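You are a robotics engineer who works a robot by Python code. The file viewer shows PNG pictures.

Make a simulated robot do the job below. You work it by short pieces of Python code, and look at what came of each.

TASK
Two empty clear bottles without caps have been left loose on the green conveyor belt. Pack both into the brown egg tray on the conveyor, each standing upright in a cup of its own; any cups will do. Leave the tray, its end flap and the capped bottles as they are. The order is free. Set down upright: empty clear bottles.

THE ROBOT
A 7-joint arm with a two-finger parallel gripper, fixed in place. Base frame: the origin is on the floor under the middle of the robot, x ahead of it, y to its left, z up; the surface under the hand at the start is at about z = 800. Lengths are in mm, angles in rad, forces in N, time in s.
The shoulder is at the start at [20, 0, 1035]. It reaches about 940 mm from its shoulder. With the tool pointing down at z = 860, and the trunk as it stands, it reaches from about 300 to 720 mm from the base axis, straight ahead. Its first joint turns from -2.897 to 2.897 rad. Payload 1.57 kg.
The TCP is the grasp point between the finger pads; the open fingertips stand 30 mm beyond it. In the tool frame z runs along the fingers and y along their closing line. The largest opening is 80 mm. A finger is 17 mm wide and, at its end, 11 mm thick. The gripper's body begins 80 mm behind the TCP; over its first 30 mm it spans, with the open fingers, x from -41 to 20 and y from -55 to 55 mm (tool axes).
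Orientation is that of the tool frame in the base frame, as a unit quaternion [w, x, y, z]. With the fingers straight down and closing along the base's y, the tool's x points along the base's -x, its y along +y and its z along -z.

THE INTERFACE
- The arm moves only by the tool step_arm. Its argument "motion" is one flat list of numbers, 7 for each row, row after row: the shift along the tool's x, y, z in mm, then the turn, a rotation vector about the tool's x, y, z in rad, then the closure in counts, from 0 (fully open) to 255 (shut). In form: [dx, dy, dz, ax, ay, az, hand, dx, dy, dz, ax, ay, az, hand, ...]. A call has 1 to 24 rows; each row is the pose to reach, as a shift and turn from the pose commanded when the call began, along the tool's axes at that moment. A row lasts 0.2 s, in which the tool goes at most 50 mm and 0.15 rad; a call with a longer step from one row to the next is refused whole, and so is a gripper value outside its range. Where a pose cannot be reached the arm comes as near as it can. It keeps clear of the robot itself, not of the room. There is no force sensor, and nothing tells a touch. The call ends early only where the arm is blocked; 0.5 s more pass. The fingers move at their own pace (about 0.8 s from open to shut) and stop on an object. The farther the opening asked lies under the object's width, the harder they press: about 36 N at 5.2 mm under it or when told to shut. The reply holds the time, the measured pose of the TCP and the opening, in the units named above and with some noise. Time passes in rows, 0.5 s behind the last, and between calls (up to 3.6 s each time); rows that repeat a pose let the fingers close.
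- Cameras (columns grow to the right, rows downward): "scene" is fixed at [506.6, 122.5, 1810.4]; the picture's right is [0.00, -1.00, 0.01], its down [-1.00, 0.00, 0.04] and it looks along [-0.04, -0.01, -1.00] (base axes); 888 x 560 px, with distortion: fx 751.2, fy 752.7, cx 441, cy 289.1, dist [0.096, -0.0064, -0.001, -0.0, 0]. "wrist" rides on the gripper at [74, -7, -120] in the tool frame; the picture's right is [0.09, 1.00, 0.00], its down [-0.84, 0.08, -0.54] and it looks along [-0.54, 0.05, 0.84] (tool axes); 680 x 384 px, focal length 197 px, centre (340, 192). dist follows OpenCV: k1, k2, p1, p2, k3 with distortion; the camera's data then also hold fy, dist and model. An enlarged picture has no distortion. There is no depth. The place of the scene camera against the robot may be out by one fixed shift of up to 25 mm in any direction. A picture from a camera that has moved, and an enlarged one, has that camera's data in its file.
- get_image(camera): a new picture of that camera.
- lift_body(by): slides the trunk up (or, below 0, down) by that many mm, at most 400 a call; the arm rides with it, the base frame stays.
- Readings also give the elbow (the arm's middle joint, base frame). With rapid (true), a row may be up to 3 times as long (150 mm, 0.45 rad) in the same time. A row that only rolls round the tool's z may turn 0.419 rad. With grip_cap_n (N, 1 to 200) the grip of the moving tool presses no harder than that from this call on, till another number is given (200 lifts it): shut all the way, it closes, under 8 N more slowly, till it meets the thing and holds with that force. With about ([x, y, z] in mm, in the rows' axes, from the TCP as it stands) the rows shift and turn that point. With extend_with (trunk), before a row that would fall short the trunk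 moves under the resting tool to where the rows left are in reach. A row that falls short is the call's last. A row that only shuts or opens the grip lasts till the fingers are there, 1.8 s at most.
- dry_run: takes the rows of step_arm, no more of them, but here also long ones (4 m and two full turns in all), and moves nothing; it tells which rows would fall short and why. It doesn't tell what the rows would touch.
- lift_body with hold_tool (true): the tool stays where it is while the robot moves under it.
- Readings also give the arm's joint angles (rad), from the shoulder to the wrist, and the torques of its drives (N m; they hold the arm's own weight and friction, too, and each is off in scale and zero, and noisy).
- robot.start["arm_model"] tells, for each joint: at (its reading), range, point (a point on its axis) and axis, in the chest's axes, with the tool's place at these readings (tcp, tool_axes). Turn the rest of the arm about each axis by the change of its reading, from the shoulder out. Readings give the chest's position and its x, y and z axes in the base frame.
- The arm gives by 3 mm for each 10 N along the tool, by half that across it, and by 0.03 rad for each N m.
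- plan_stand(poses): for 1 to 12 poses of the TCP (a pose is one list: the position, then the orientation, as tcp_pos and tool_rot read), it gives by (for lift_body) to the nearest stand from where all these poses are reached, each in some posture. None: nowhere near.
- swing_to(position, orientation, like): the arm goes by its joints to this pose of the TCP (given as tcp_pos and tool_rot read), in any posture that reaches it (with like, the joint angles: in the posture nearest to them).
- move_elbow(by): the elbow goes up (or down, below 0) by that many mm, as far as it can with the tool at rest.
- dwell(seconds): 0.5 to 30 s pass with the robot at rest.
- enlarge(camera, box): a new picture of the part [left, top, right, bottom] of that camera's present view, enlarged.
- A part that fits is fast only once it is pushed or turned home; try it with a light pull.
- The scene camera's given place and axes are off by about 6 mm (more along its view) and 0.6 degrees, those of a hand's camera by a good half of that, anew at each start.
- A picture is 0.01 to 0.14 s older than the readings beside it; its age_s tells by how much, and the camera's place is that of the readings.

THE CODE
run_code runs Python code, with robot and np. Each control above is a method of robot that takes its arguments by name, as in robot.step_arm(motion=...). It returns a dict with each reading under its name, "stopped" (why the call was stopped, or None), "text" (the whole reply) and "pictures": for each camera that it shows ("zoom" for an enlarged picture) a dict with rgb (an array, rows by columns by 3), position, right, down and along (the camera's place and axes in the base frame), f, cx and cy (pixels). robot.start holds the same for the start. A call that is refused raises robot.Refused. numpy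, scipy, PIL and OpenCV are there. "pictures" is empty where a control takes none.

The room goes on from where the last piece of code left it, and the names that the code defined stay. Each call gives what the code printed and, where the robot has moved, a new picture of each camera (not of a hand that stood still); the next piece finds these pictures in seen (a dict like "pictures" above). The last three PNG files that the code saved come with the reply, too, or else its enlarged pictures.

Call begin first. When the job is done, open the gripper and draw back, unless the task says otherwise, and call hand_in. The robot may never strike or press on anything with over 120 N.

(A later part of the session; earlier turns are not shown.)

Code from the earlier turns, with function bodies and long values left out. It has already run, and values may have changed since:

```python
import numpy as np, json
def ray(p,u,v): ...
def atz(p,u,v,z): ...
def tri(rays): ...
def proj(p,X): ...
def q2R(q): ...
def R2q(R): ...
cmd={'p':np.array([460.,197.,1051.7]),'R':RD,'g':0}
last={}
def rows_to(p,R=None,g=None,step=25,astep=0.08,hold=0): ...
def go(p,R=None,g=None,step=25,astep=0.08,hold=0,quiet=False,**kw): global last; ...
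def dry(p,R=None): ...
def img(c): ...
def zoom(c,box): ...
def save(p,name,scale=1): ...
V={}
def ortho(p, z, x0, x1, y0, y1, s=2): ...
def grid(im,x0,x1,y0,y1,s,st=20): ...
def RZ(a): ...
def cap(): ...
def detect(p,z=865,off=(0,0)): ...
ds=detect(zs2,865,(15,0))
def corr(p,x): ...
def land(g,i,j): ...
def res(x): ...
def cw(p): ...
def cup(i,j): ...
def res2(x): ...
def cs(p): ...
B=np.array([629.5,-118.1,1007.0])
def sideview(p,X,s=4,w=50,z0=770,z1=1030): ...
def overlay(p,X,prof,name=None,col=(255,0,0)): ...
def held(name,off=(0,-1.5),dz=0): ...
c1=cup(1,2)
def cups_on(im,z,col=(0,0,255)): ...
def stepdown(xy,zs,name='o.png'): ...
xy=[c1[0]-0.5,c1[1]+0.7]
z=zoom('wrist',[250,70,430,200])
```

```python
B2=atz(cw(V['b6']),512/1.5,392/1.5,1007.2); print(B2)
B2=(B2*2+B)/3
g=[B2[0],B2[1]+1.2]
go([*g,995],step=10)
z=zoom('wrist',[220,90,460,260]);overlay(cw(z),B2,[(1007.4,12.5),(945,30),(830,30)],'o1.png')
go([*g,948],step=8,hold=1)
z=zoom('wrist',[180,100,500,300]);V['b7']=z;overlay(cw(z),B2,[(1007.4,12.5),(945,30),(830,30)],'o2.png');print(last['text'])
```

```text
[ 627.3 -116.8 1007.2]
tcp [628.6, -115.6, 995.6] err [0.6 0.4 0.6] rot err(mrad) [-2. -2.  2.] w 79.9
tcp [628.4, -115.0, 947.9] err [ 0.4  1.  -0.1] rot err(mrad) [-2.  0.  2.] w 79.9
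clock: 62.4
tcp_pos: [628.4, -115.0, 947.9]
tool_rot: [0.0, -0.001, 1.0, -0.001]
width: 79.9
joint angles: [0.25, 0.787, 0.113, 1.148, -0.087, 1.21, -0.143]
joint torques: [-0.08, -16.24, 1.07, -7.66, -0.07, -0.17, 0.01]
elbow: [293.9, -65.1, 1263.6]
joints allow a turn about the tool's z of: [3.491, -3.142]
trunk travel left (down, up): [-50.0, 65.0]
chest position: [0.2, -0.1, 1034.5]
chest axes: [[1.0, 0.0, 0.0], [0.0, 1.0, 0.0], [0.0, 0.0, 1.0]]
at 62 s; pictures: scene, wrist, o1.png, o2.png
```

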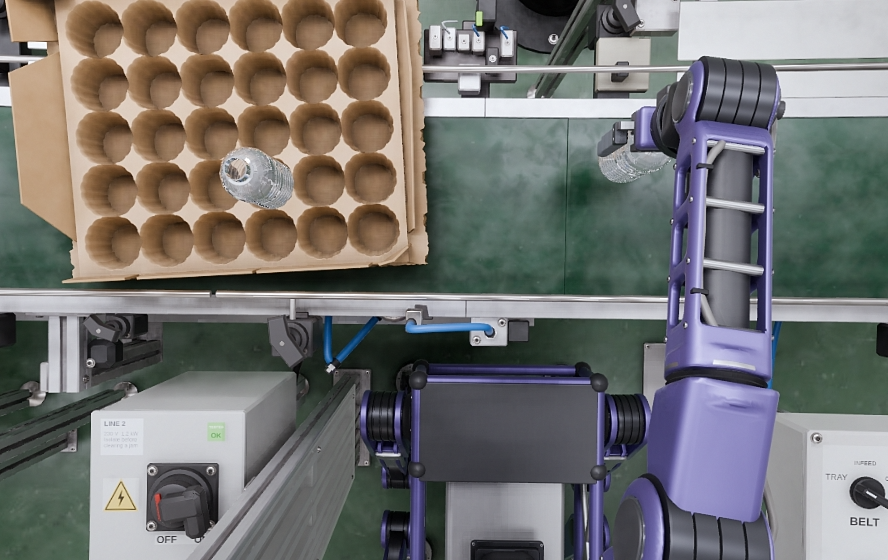

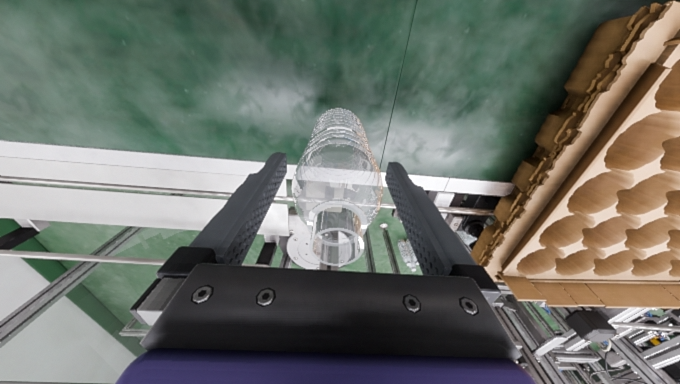

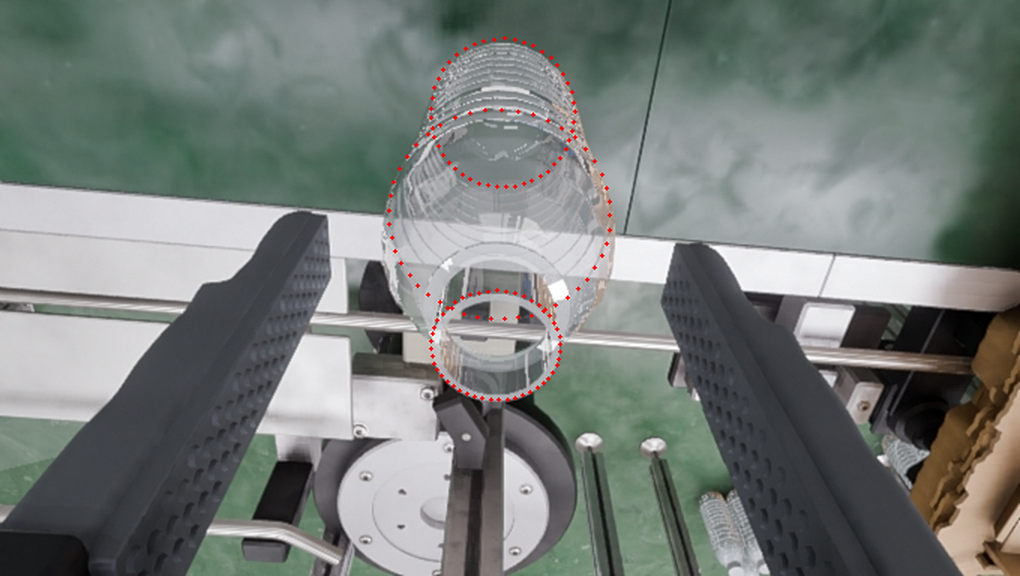

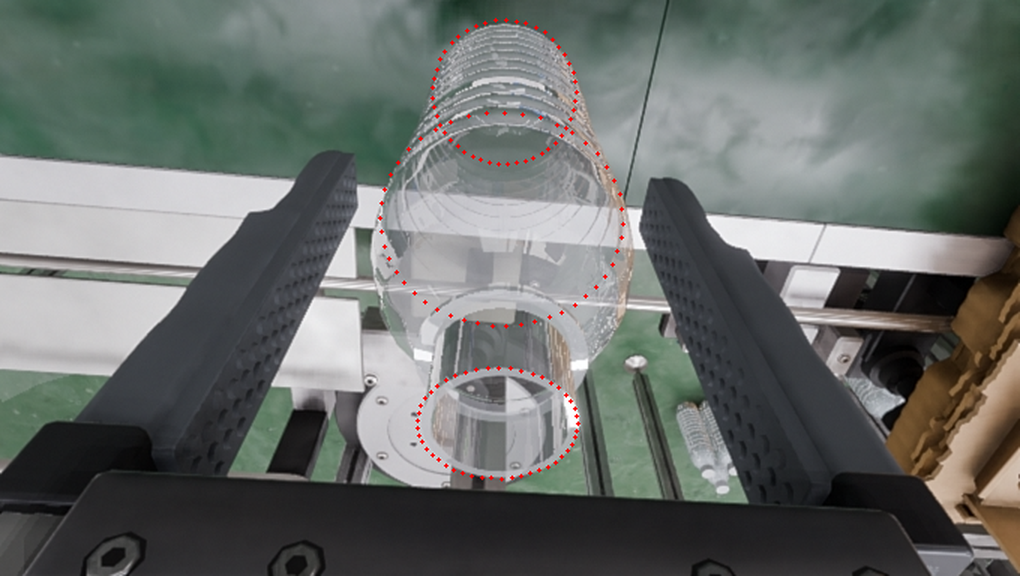

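```python
r=go(cmd['p'],g=255,hold=5,grip_cap_n=6)
if 55<r['width']<62:
    go([*g,968],step=5)
    go([*g,1062],step=15,hold=1)
held('o2.png',off=(0,-1));
```

```text
tcp [628.4, -115.0, 947.9] err [ 0.4  1.  -0.1] rot err(mrad) [-2.  0.  2.] w 59.2
tcp [628.5, -115.7, 967.9] err [ 0.5  0.3 -0.1] rot err(mrad) [-2. -2.  2.] w 59.2
tcp [628.7, -114.7, 1061.4] err [ 0.7  1.3 -0.6] rot err(mrad) [-2. -2.  2.] w 59.2
at 68 s; pictures: scene, wrist, o2.png
```

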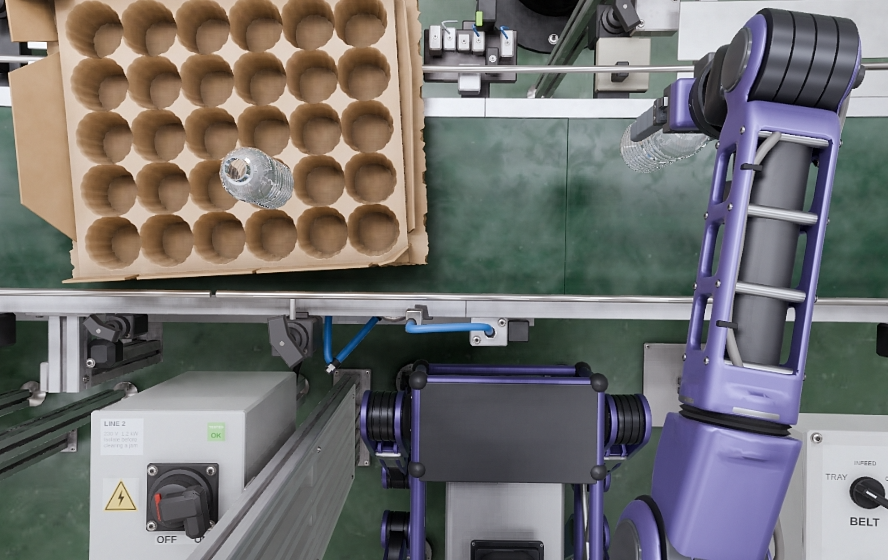

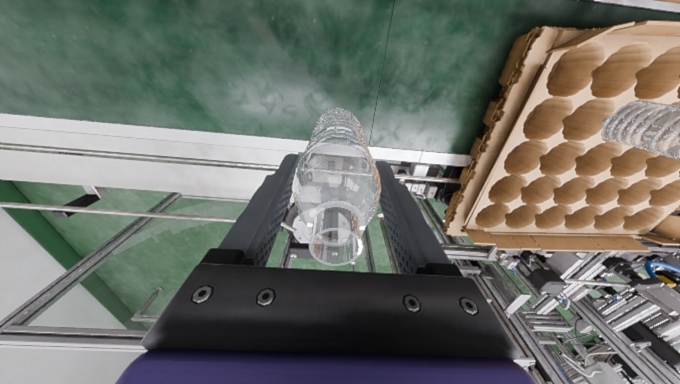

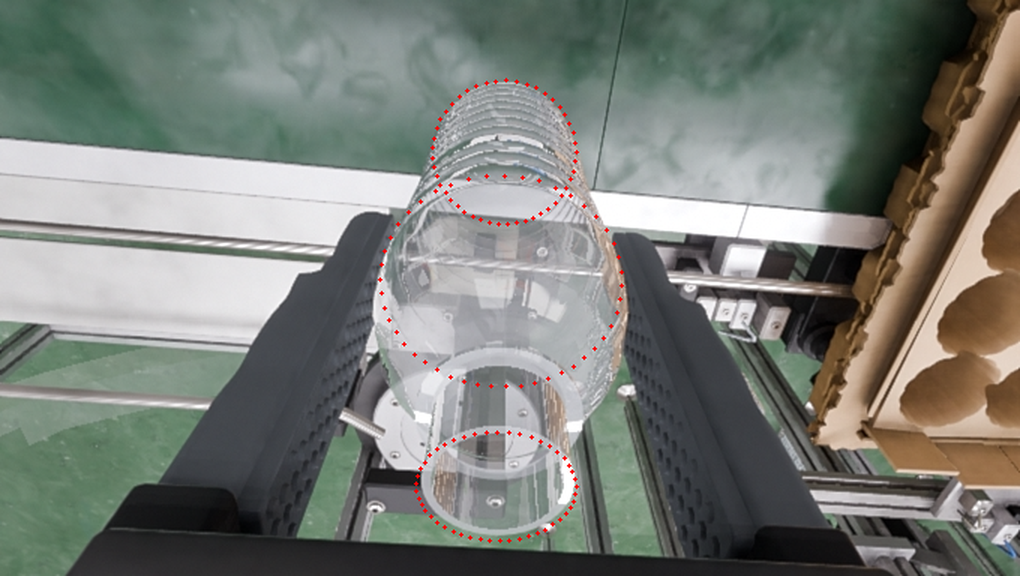

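```python
c2=cup(1,0); xy=[c2[0]-0.5,c2[1]+0.7]
go([*xy,1065],step=20,hold=1)
go([*xy,1026],step=8,hold=1)
z,im=held(None,off=(0,-1)); save(cups_on(im,z),'o2.png',1.5); 
z=zoom('wrist',[280,80,400,160]); save(z,'o1.png',1.5); print(last['text'])
```

```text
tcp [599.7, 205.7, 1066.2] err [ 1.  -0.3  1.2] rot err(mrad) [-2.  0.  2.] w 59.2
tcp [601.2, 206.4, 1025.8] err [ 2.5  0.4 -0.2] rot err(mrad) [-2. -2.  2.] w 59.2
clock: 73.7
tcp_pos: [601.2, 206.4, 1025.8]
tool_rot: [0.001, -0.001, 1.0, -0.001]
width: 59.2
joint angles: [-0.243, 0.728, 0.19, 1.042, -0.131, 1.384, 0.408]
joint torques: [0.15, -15.21, 1.28, -7.75, -0.1, -0.09, 0.0]
elbow: [275.4, 69.8, 1281.6]
joints allow a turn about the tool's z of: [2.793, -3.665]
trunk travel left (down, up): [-50.0, 65.0]
chest position: [-1.0, 0.3, 1035.7]
chest axes: [[1.0, 0.0, -0.0001], [0.0, 1.0, 0.0], [0.0001, 0.0, 1.0]]
at 74 s; pictures: scene, wrist, o2.png, o1.png
```

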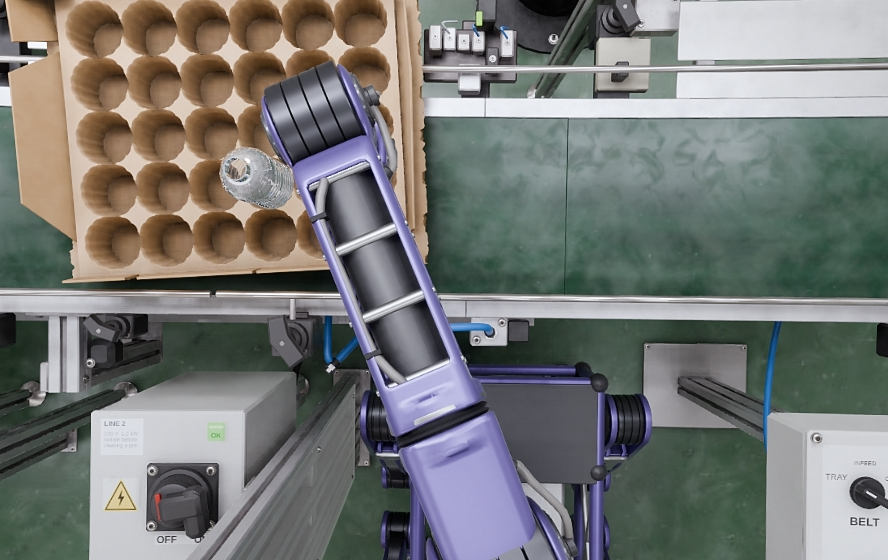

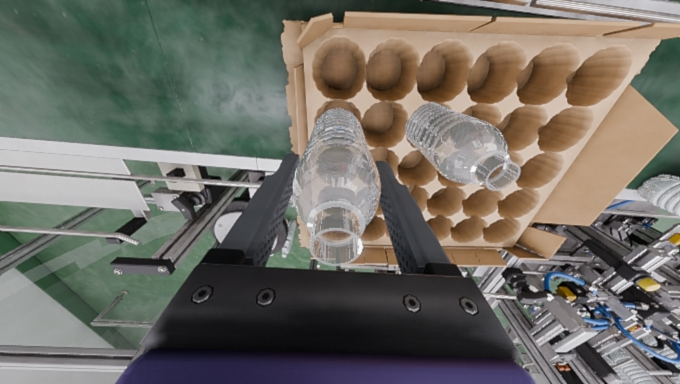

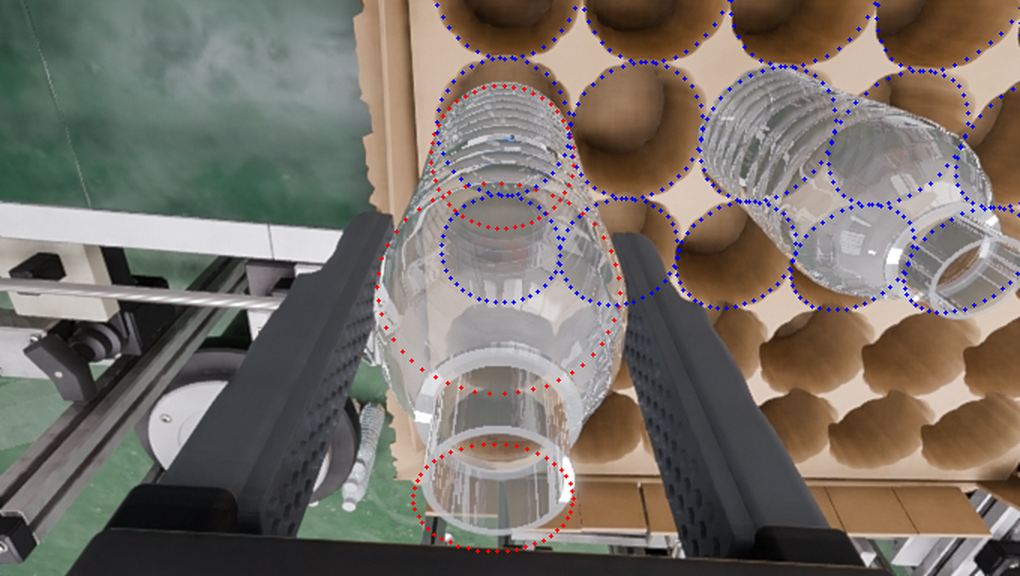

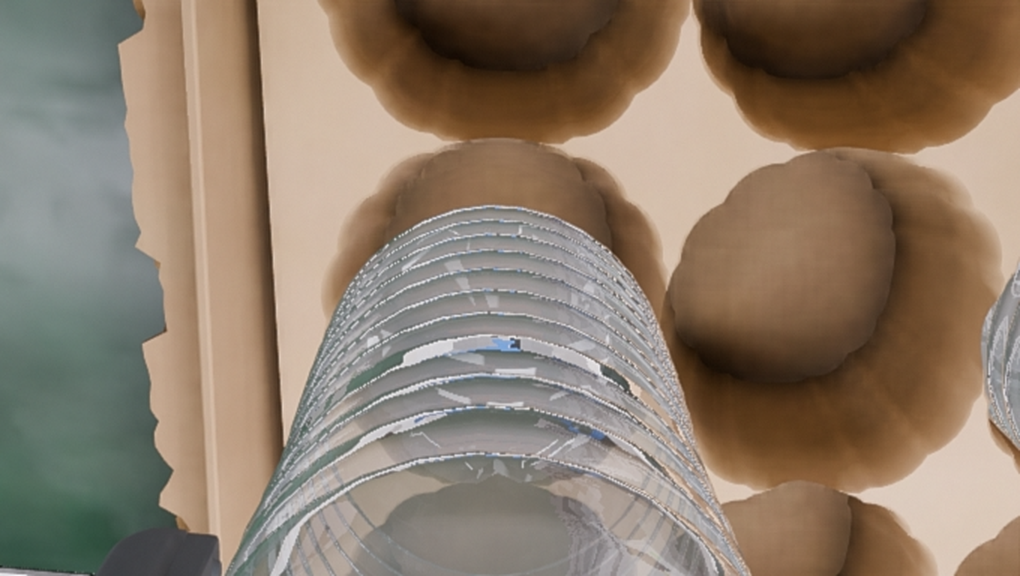

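```python
xy=[xy[0]-1.2,xy[1]-0.6]
stepdown(xy,[1008,992,978,966])
```

```text
1008 [597.7, 204.3, 1006.4] [-0.002, -0.001, 1.0, -0.002] 59.2 [-0.78, -15.06, 0.89, -8.25, -0.1, -0.15, 0.03]
992 [597.3, 205.7, 990.4] [-0.002, -0.001, 1.0, -0.002] 59.2 [-0.29, -15.72, 1.14, -7.78, -0.05, -0.14, 0.02]
978 [597.0, 203.8, 976.7] [-0.002, -0.001, 1.0, -0.002] 59.2 [-0.3, -15.56, 1.25, -7.83, -0.05, -0.19, 0.03]
966 [598.6, 206.1, 966.2] [-0.002, -0.001, 1.0, -0.001] 59.2 [-0.57, -15.14, 0.74, -7.54, -0.09, -0.14, 0.04]
at 78 s; pictures: scene, wrist, o.png
```

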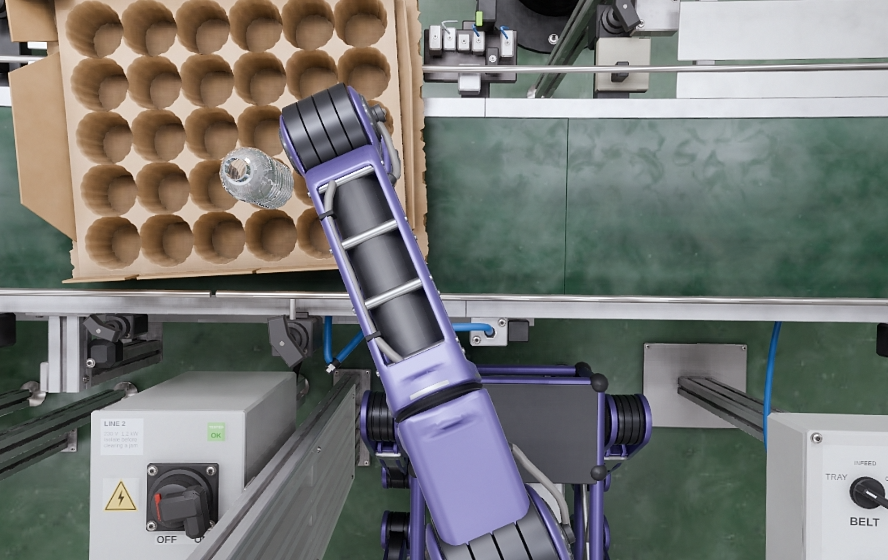

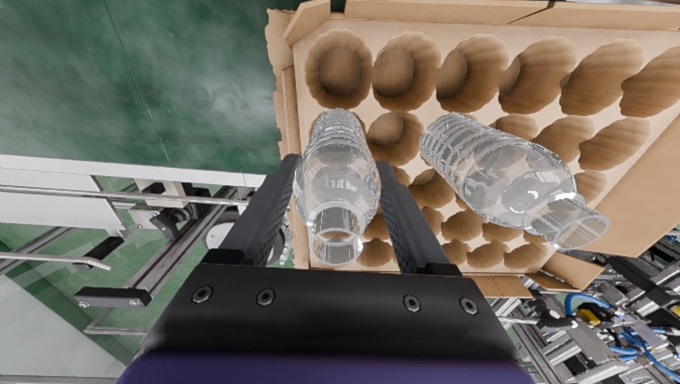

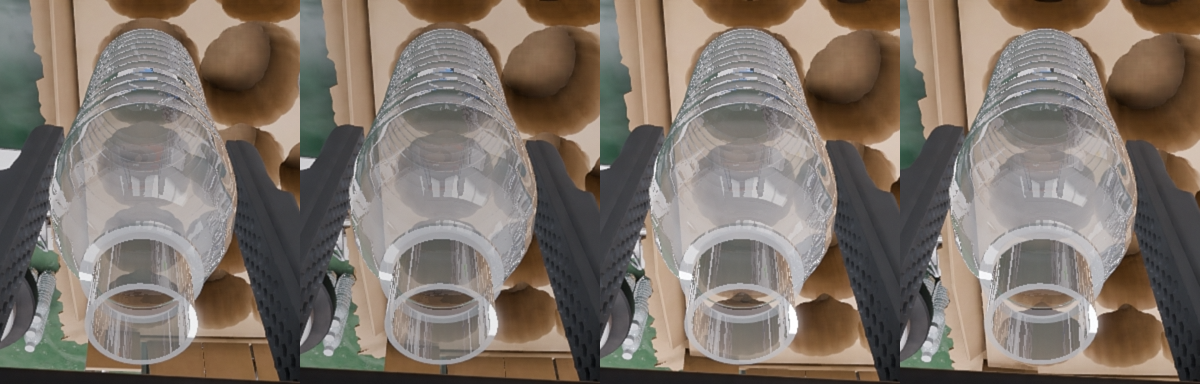

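```python
stepdown(xy,[959,955,952.5])
```

```text
959 [598.4, 205.9, 958.9] [-0.001, -0.001, 1.0, -0.001] 59.2 [-0.46, -15.63, 1.2, -7.53, -0.11, -0.12, 0.01]
955 [596.9, 206.7, 954.4] [-0.002, -0.001, 1.0, -0.002] 59.2 [-0.23, -16.0, 1.15, -7.57, -0.08, -0.17, -0.02]
952.5 [597.2, 205.9, 953.4] [-0.001, -0.001, 1.0, -0.001] 59.2 [0.21, -13.99, 1.43, -7.47, 0.07, -0.08, -0.05]
at 80 s; pictures: scene, wrist, o.png
```

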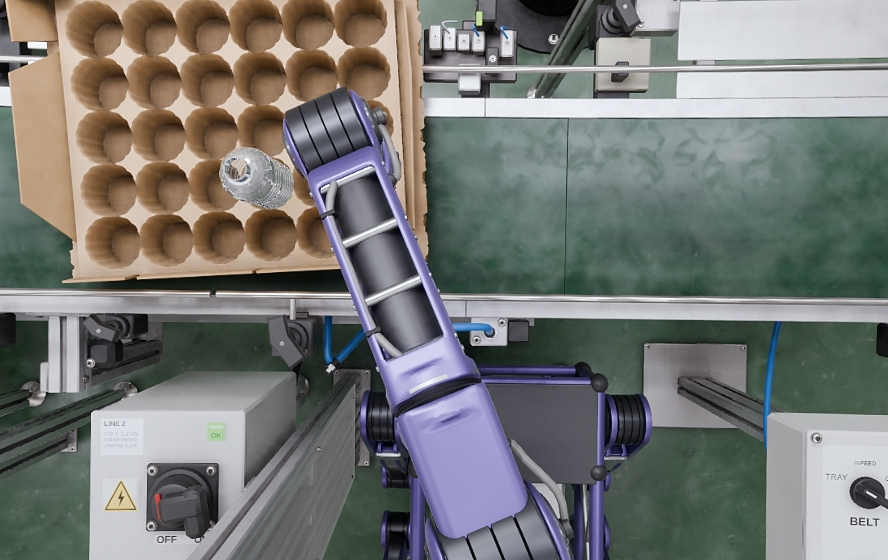

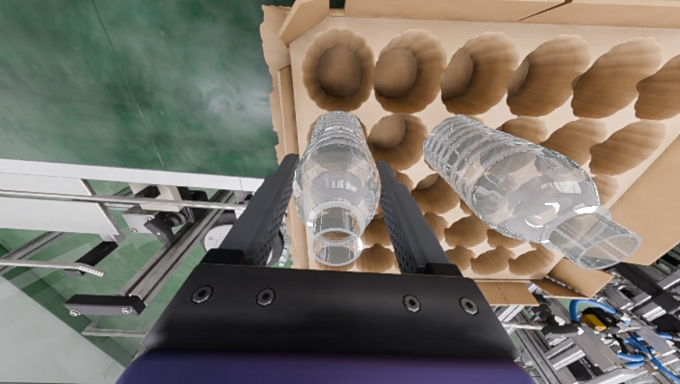

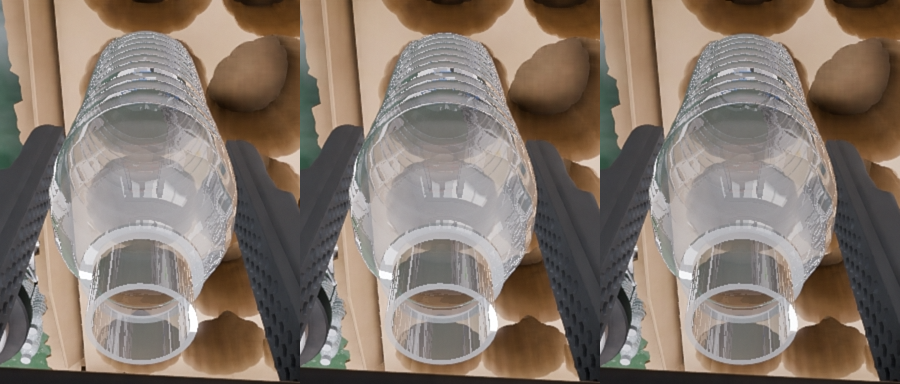

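```python
go(cmd['p'],g=0,hold=4)
print(last['width'])
if last['width']>78:
    go([xy[0],xy[1],1010],step=8)
    go([xy[0],xy[1],1085],step=15,hold=1)
    F1=zoom('wrist',[250,60,490,200]); im=overlay(cw(F1),c2,[(1012,12.5),(951,30),(865,30)]); 
    save(overlay(dict(cw(F1),rgb=im),c1,[(1012,12.5),(951,30),(865,30)]),'o1.png',1.5)
    go([450,40,1100],hold=1)
    robot.dwell(seconds=3)
    F2=zoom('wrist',[380,100,600,260]); F3=zoom('scene',[180,110,440,280])
    save(np.hstack([sideview(cw(F2),c1),sideview(cw(F2),c2)]),'o2.png')
    save(F3,'o3.png')
```

```text
tcp [597.9, 206.7, 952.4] err [ 0.4  1.3 -0.1] rot err(mrad) [-2.  4.  2.] w 79.8
79.8
tcp [597.1, 204.6, 1007.6] err [-0.4 -0.8 -2.4] rot err(mrad) [-2.  4.  2.] w 79.8
tcp [596.6, 205.2, 1085.0] err [-0.9 -0.2  0. ] rot err(mrad) [-2.  4.  2.] w 79.8
tcp [449.6, 39.7, 1099.3] err [-0.4 -0.3 -0.7] rot err(mrad) [ 0. -2.  4.] w 79.8
at 90 s; pictures: scene, wrist, o1.png, o2.png, o3.png
```

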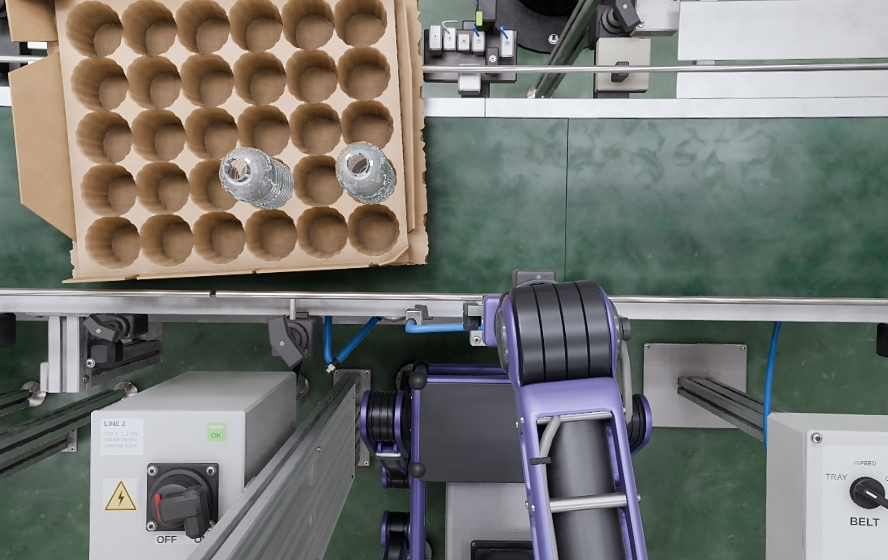

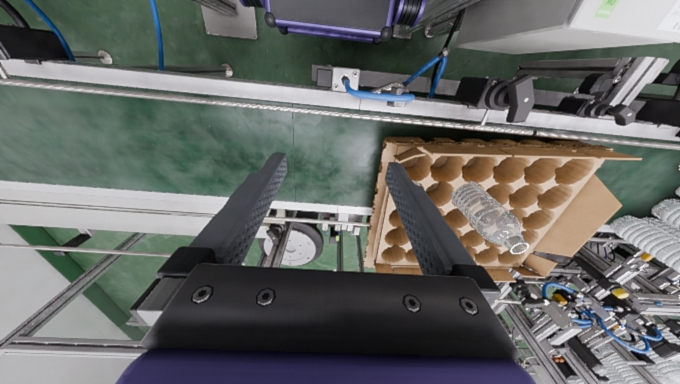

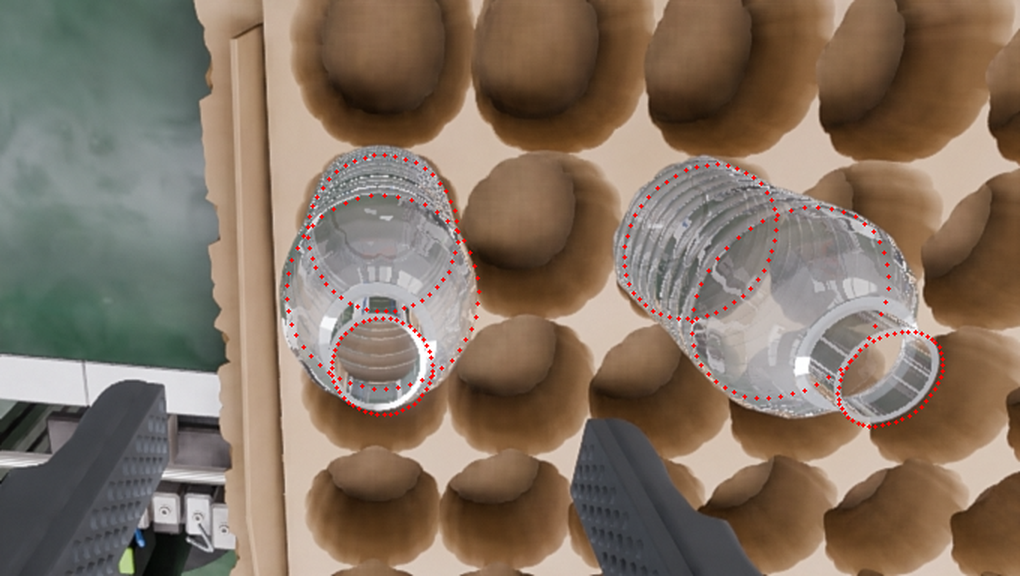

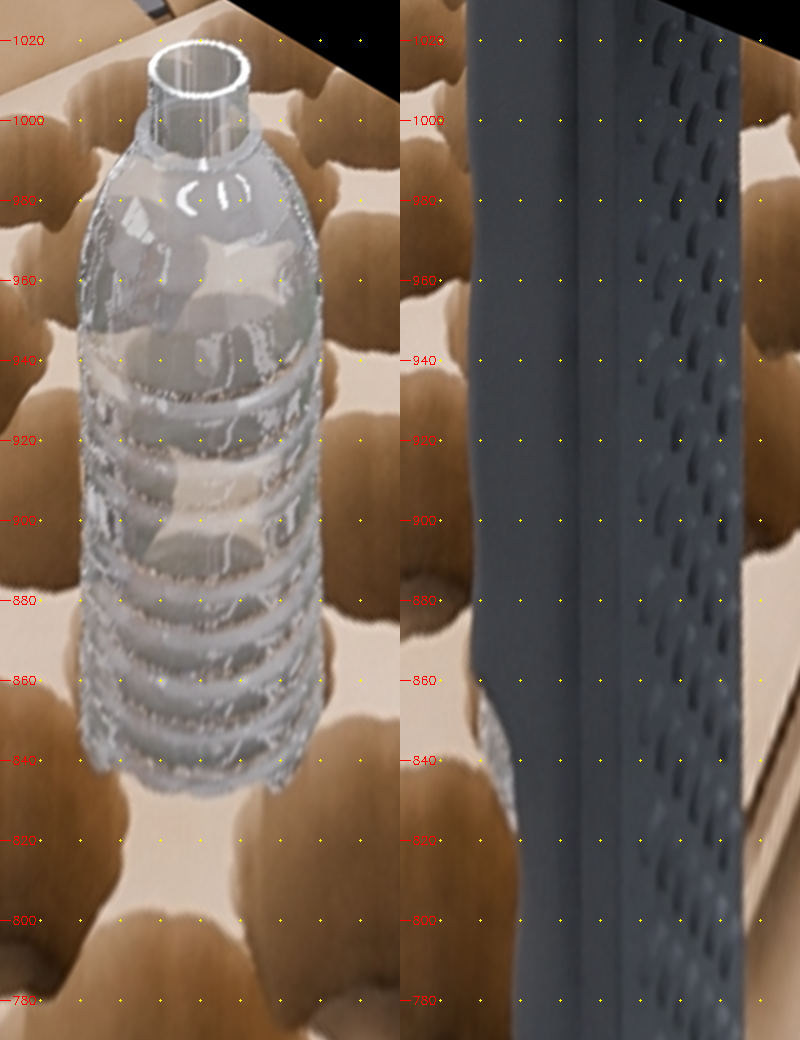

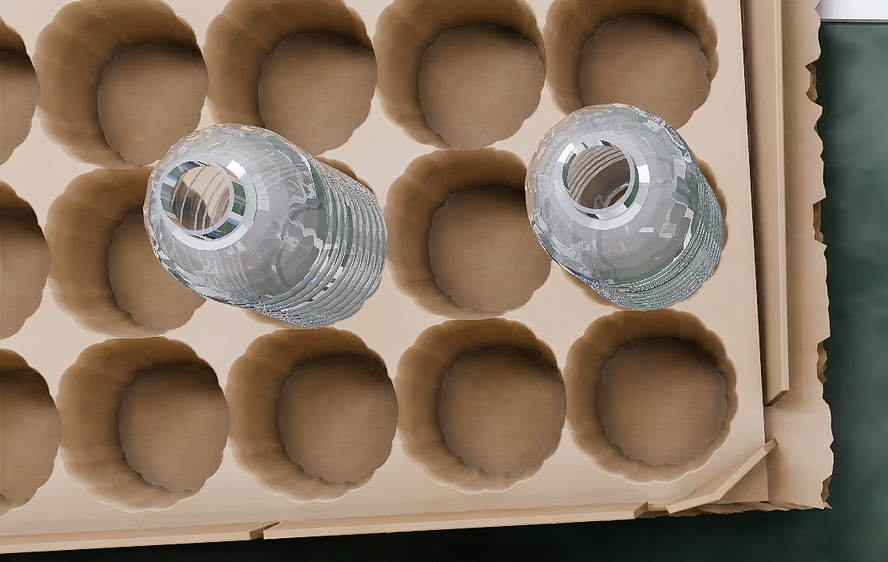

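```python
for n,c,w,s in [('1',c1,(888/1.5,375/1.5),(196,198)),('2',c2,(379/1.5,362/1.5),(597,175))]:
    X,e=tri([ray(cw(F1),*w),ray(cs(F3),*s)]); print(n,X,e,'lean deg',round(np.degrees(np.linalg.norm(X[:2]-c[:2])/207),2))
zn=zoom('scene',[0,0,460,300]); dn=detect(zn,865,(15,0))
print([(ij,np.round(dn[ij][1][:2]-ds[ij][1][:2],1).tolist()) for ij in [(0,4),(3,0),(3,4),(2,3)]])
```

```text
1 [ 588.9  332.  1012.4] [0.2, 0.2] lean deg 0.51
2 [ 597.8  204.6 1012.1] [0.0, 0.0] lean deg 0.44
[((0, 4), [0.0, -0.1]), ((3, 0), [0.1, 0.0]), ((3, 4), [0.0, -0.0]), ((2, 3), [-0.0, -0.1])]
at 90 s; pictures: 153_zoom.png
```

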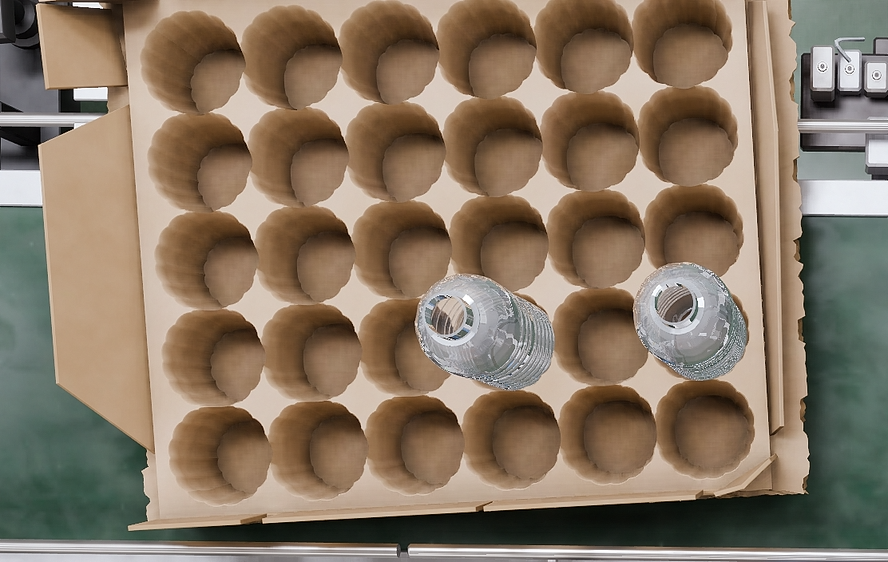

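Request:
hand_in()

```text
Handed in.
```

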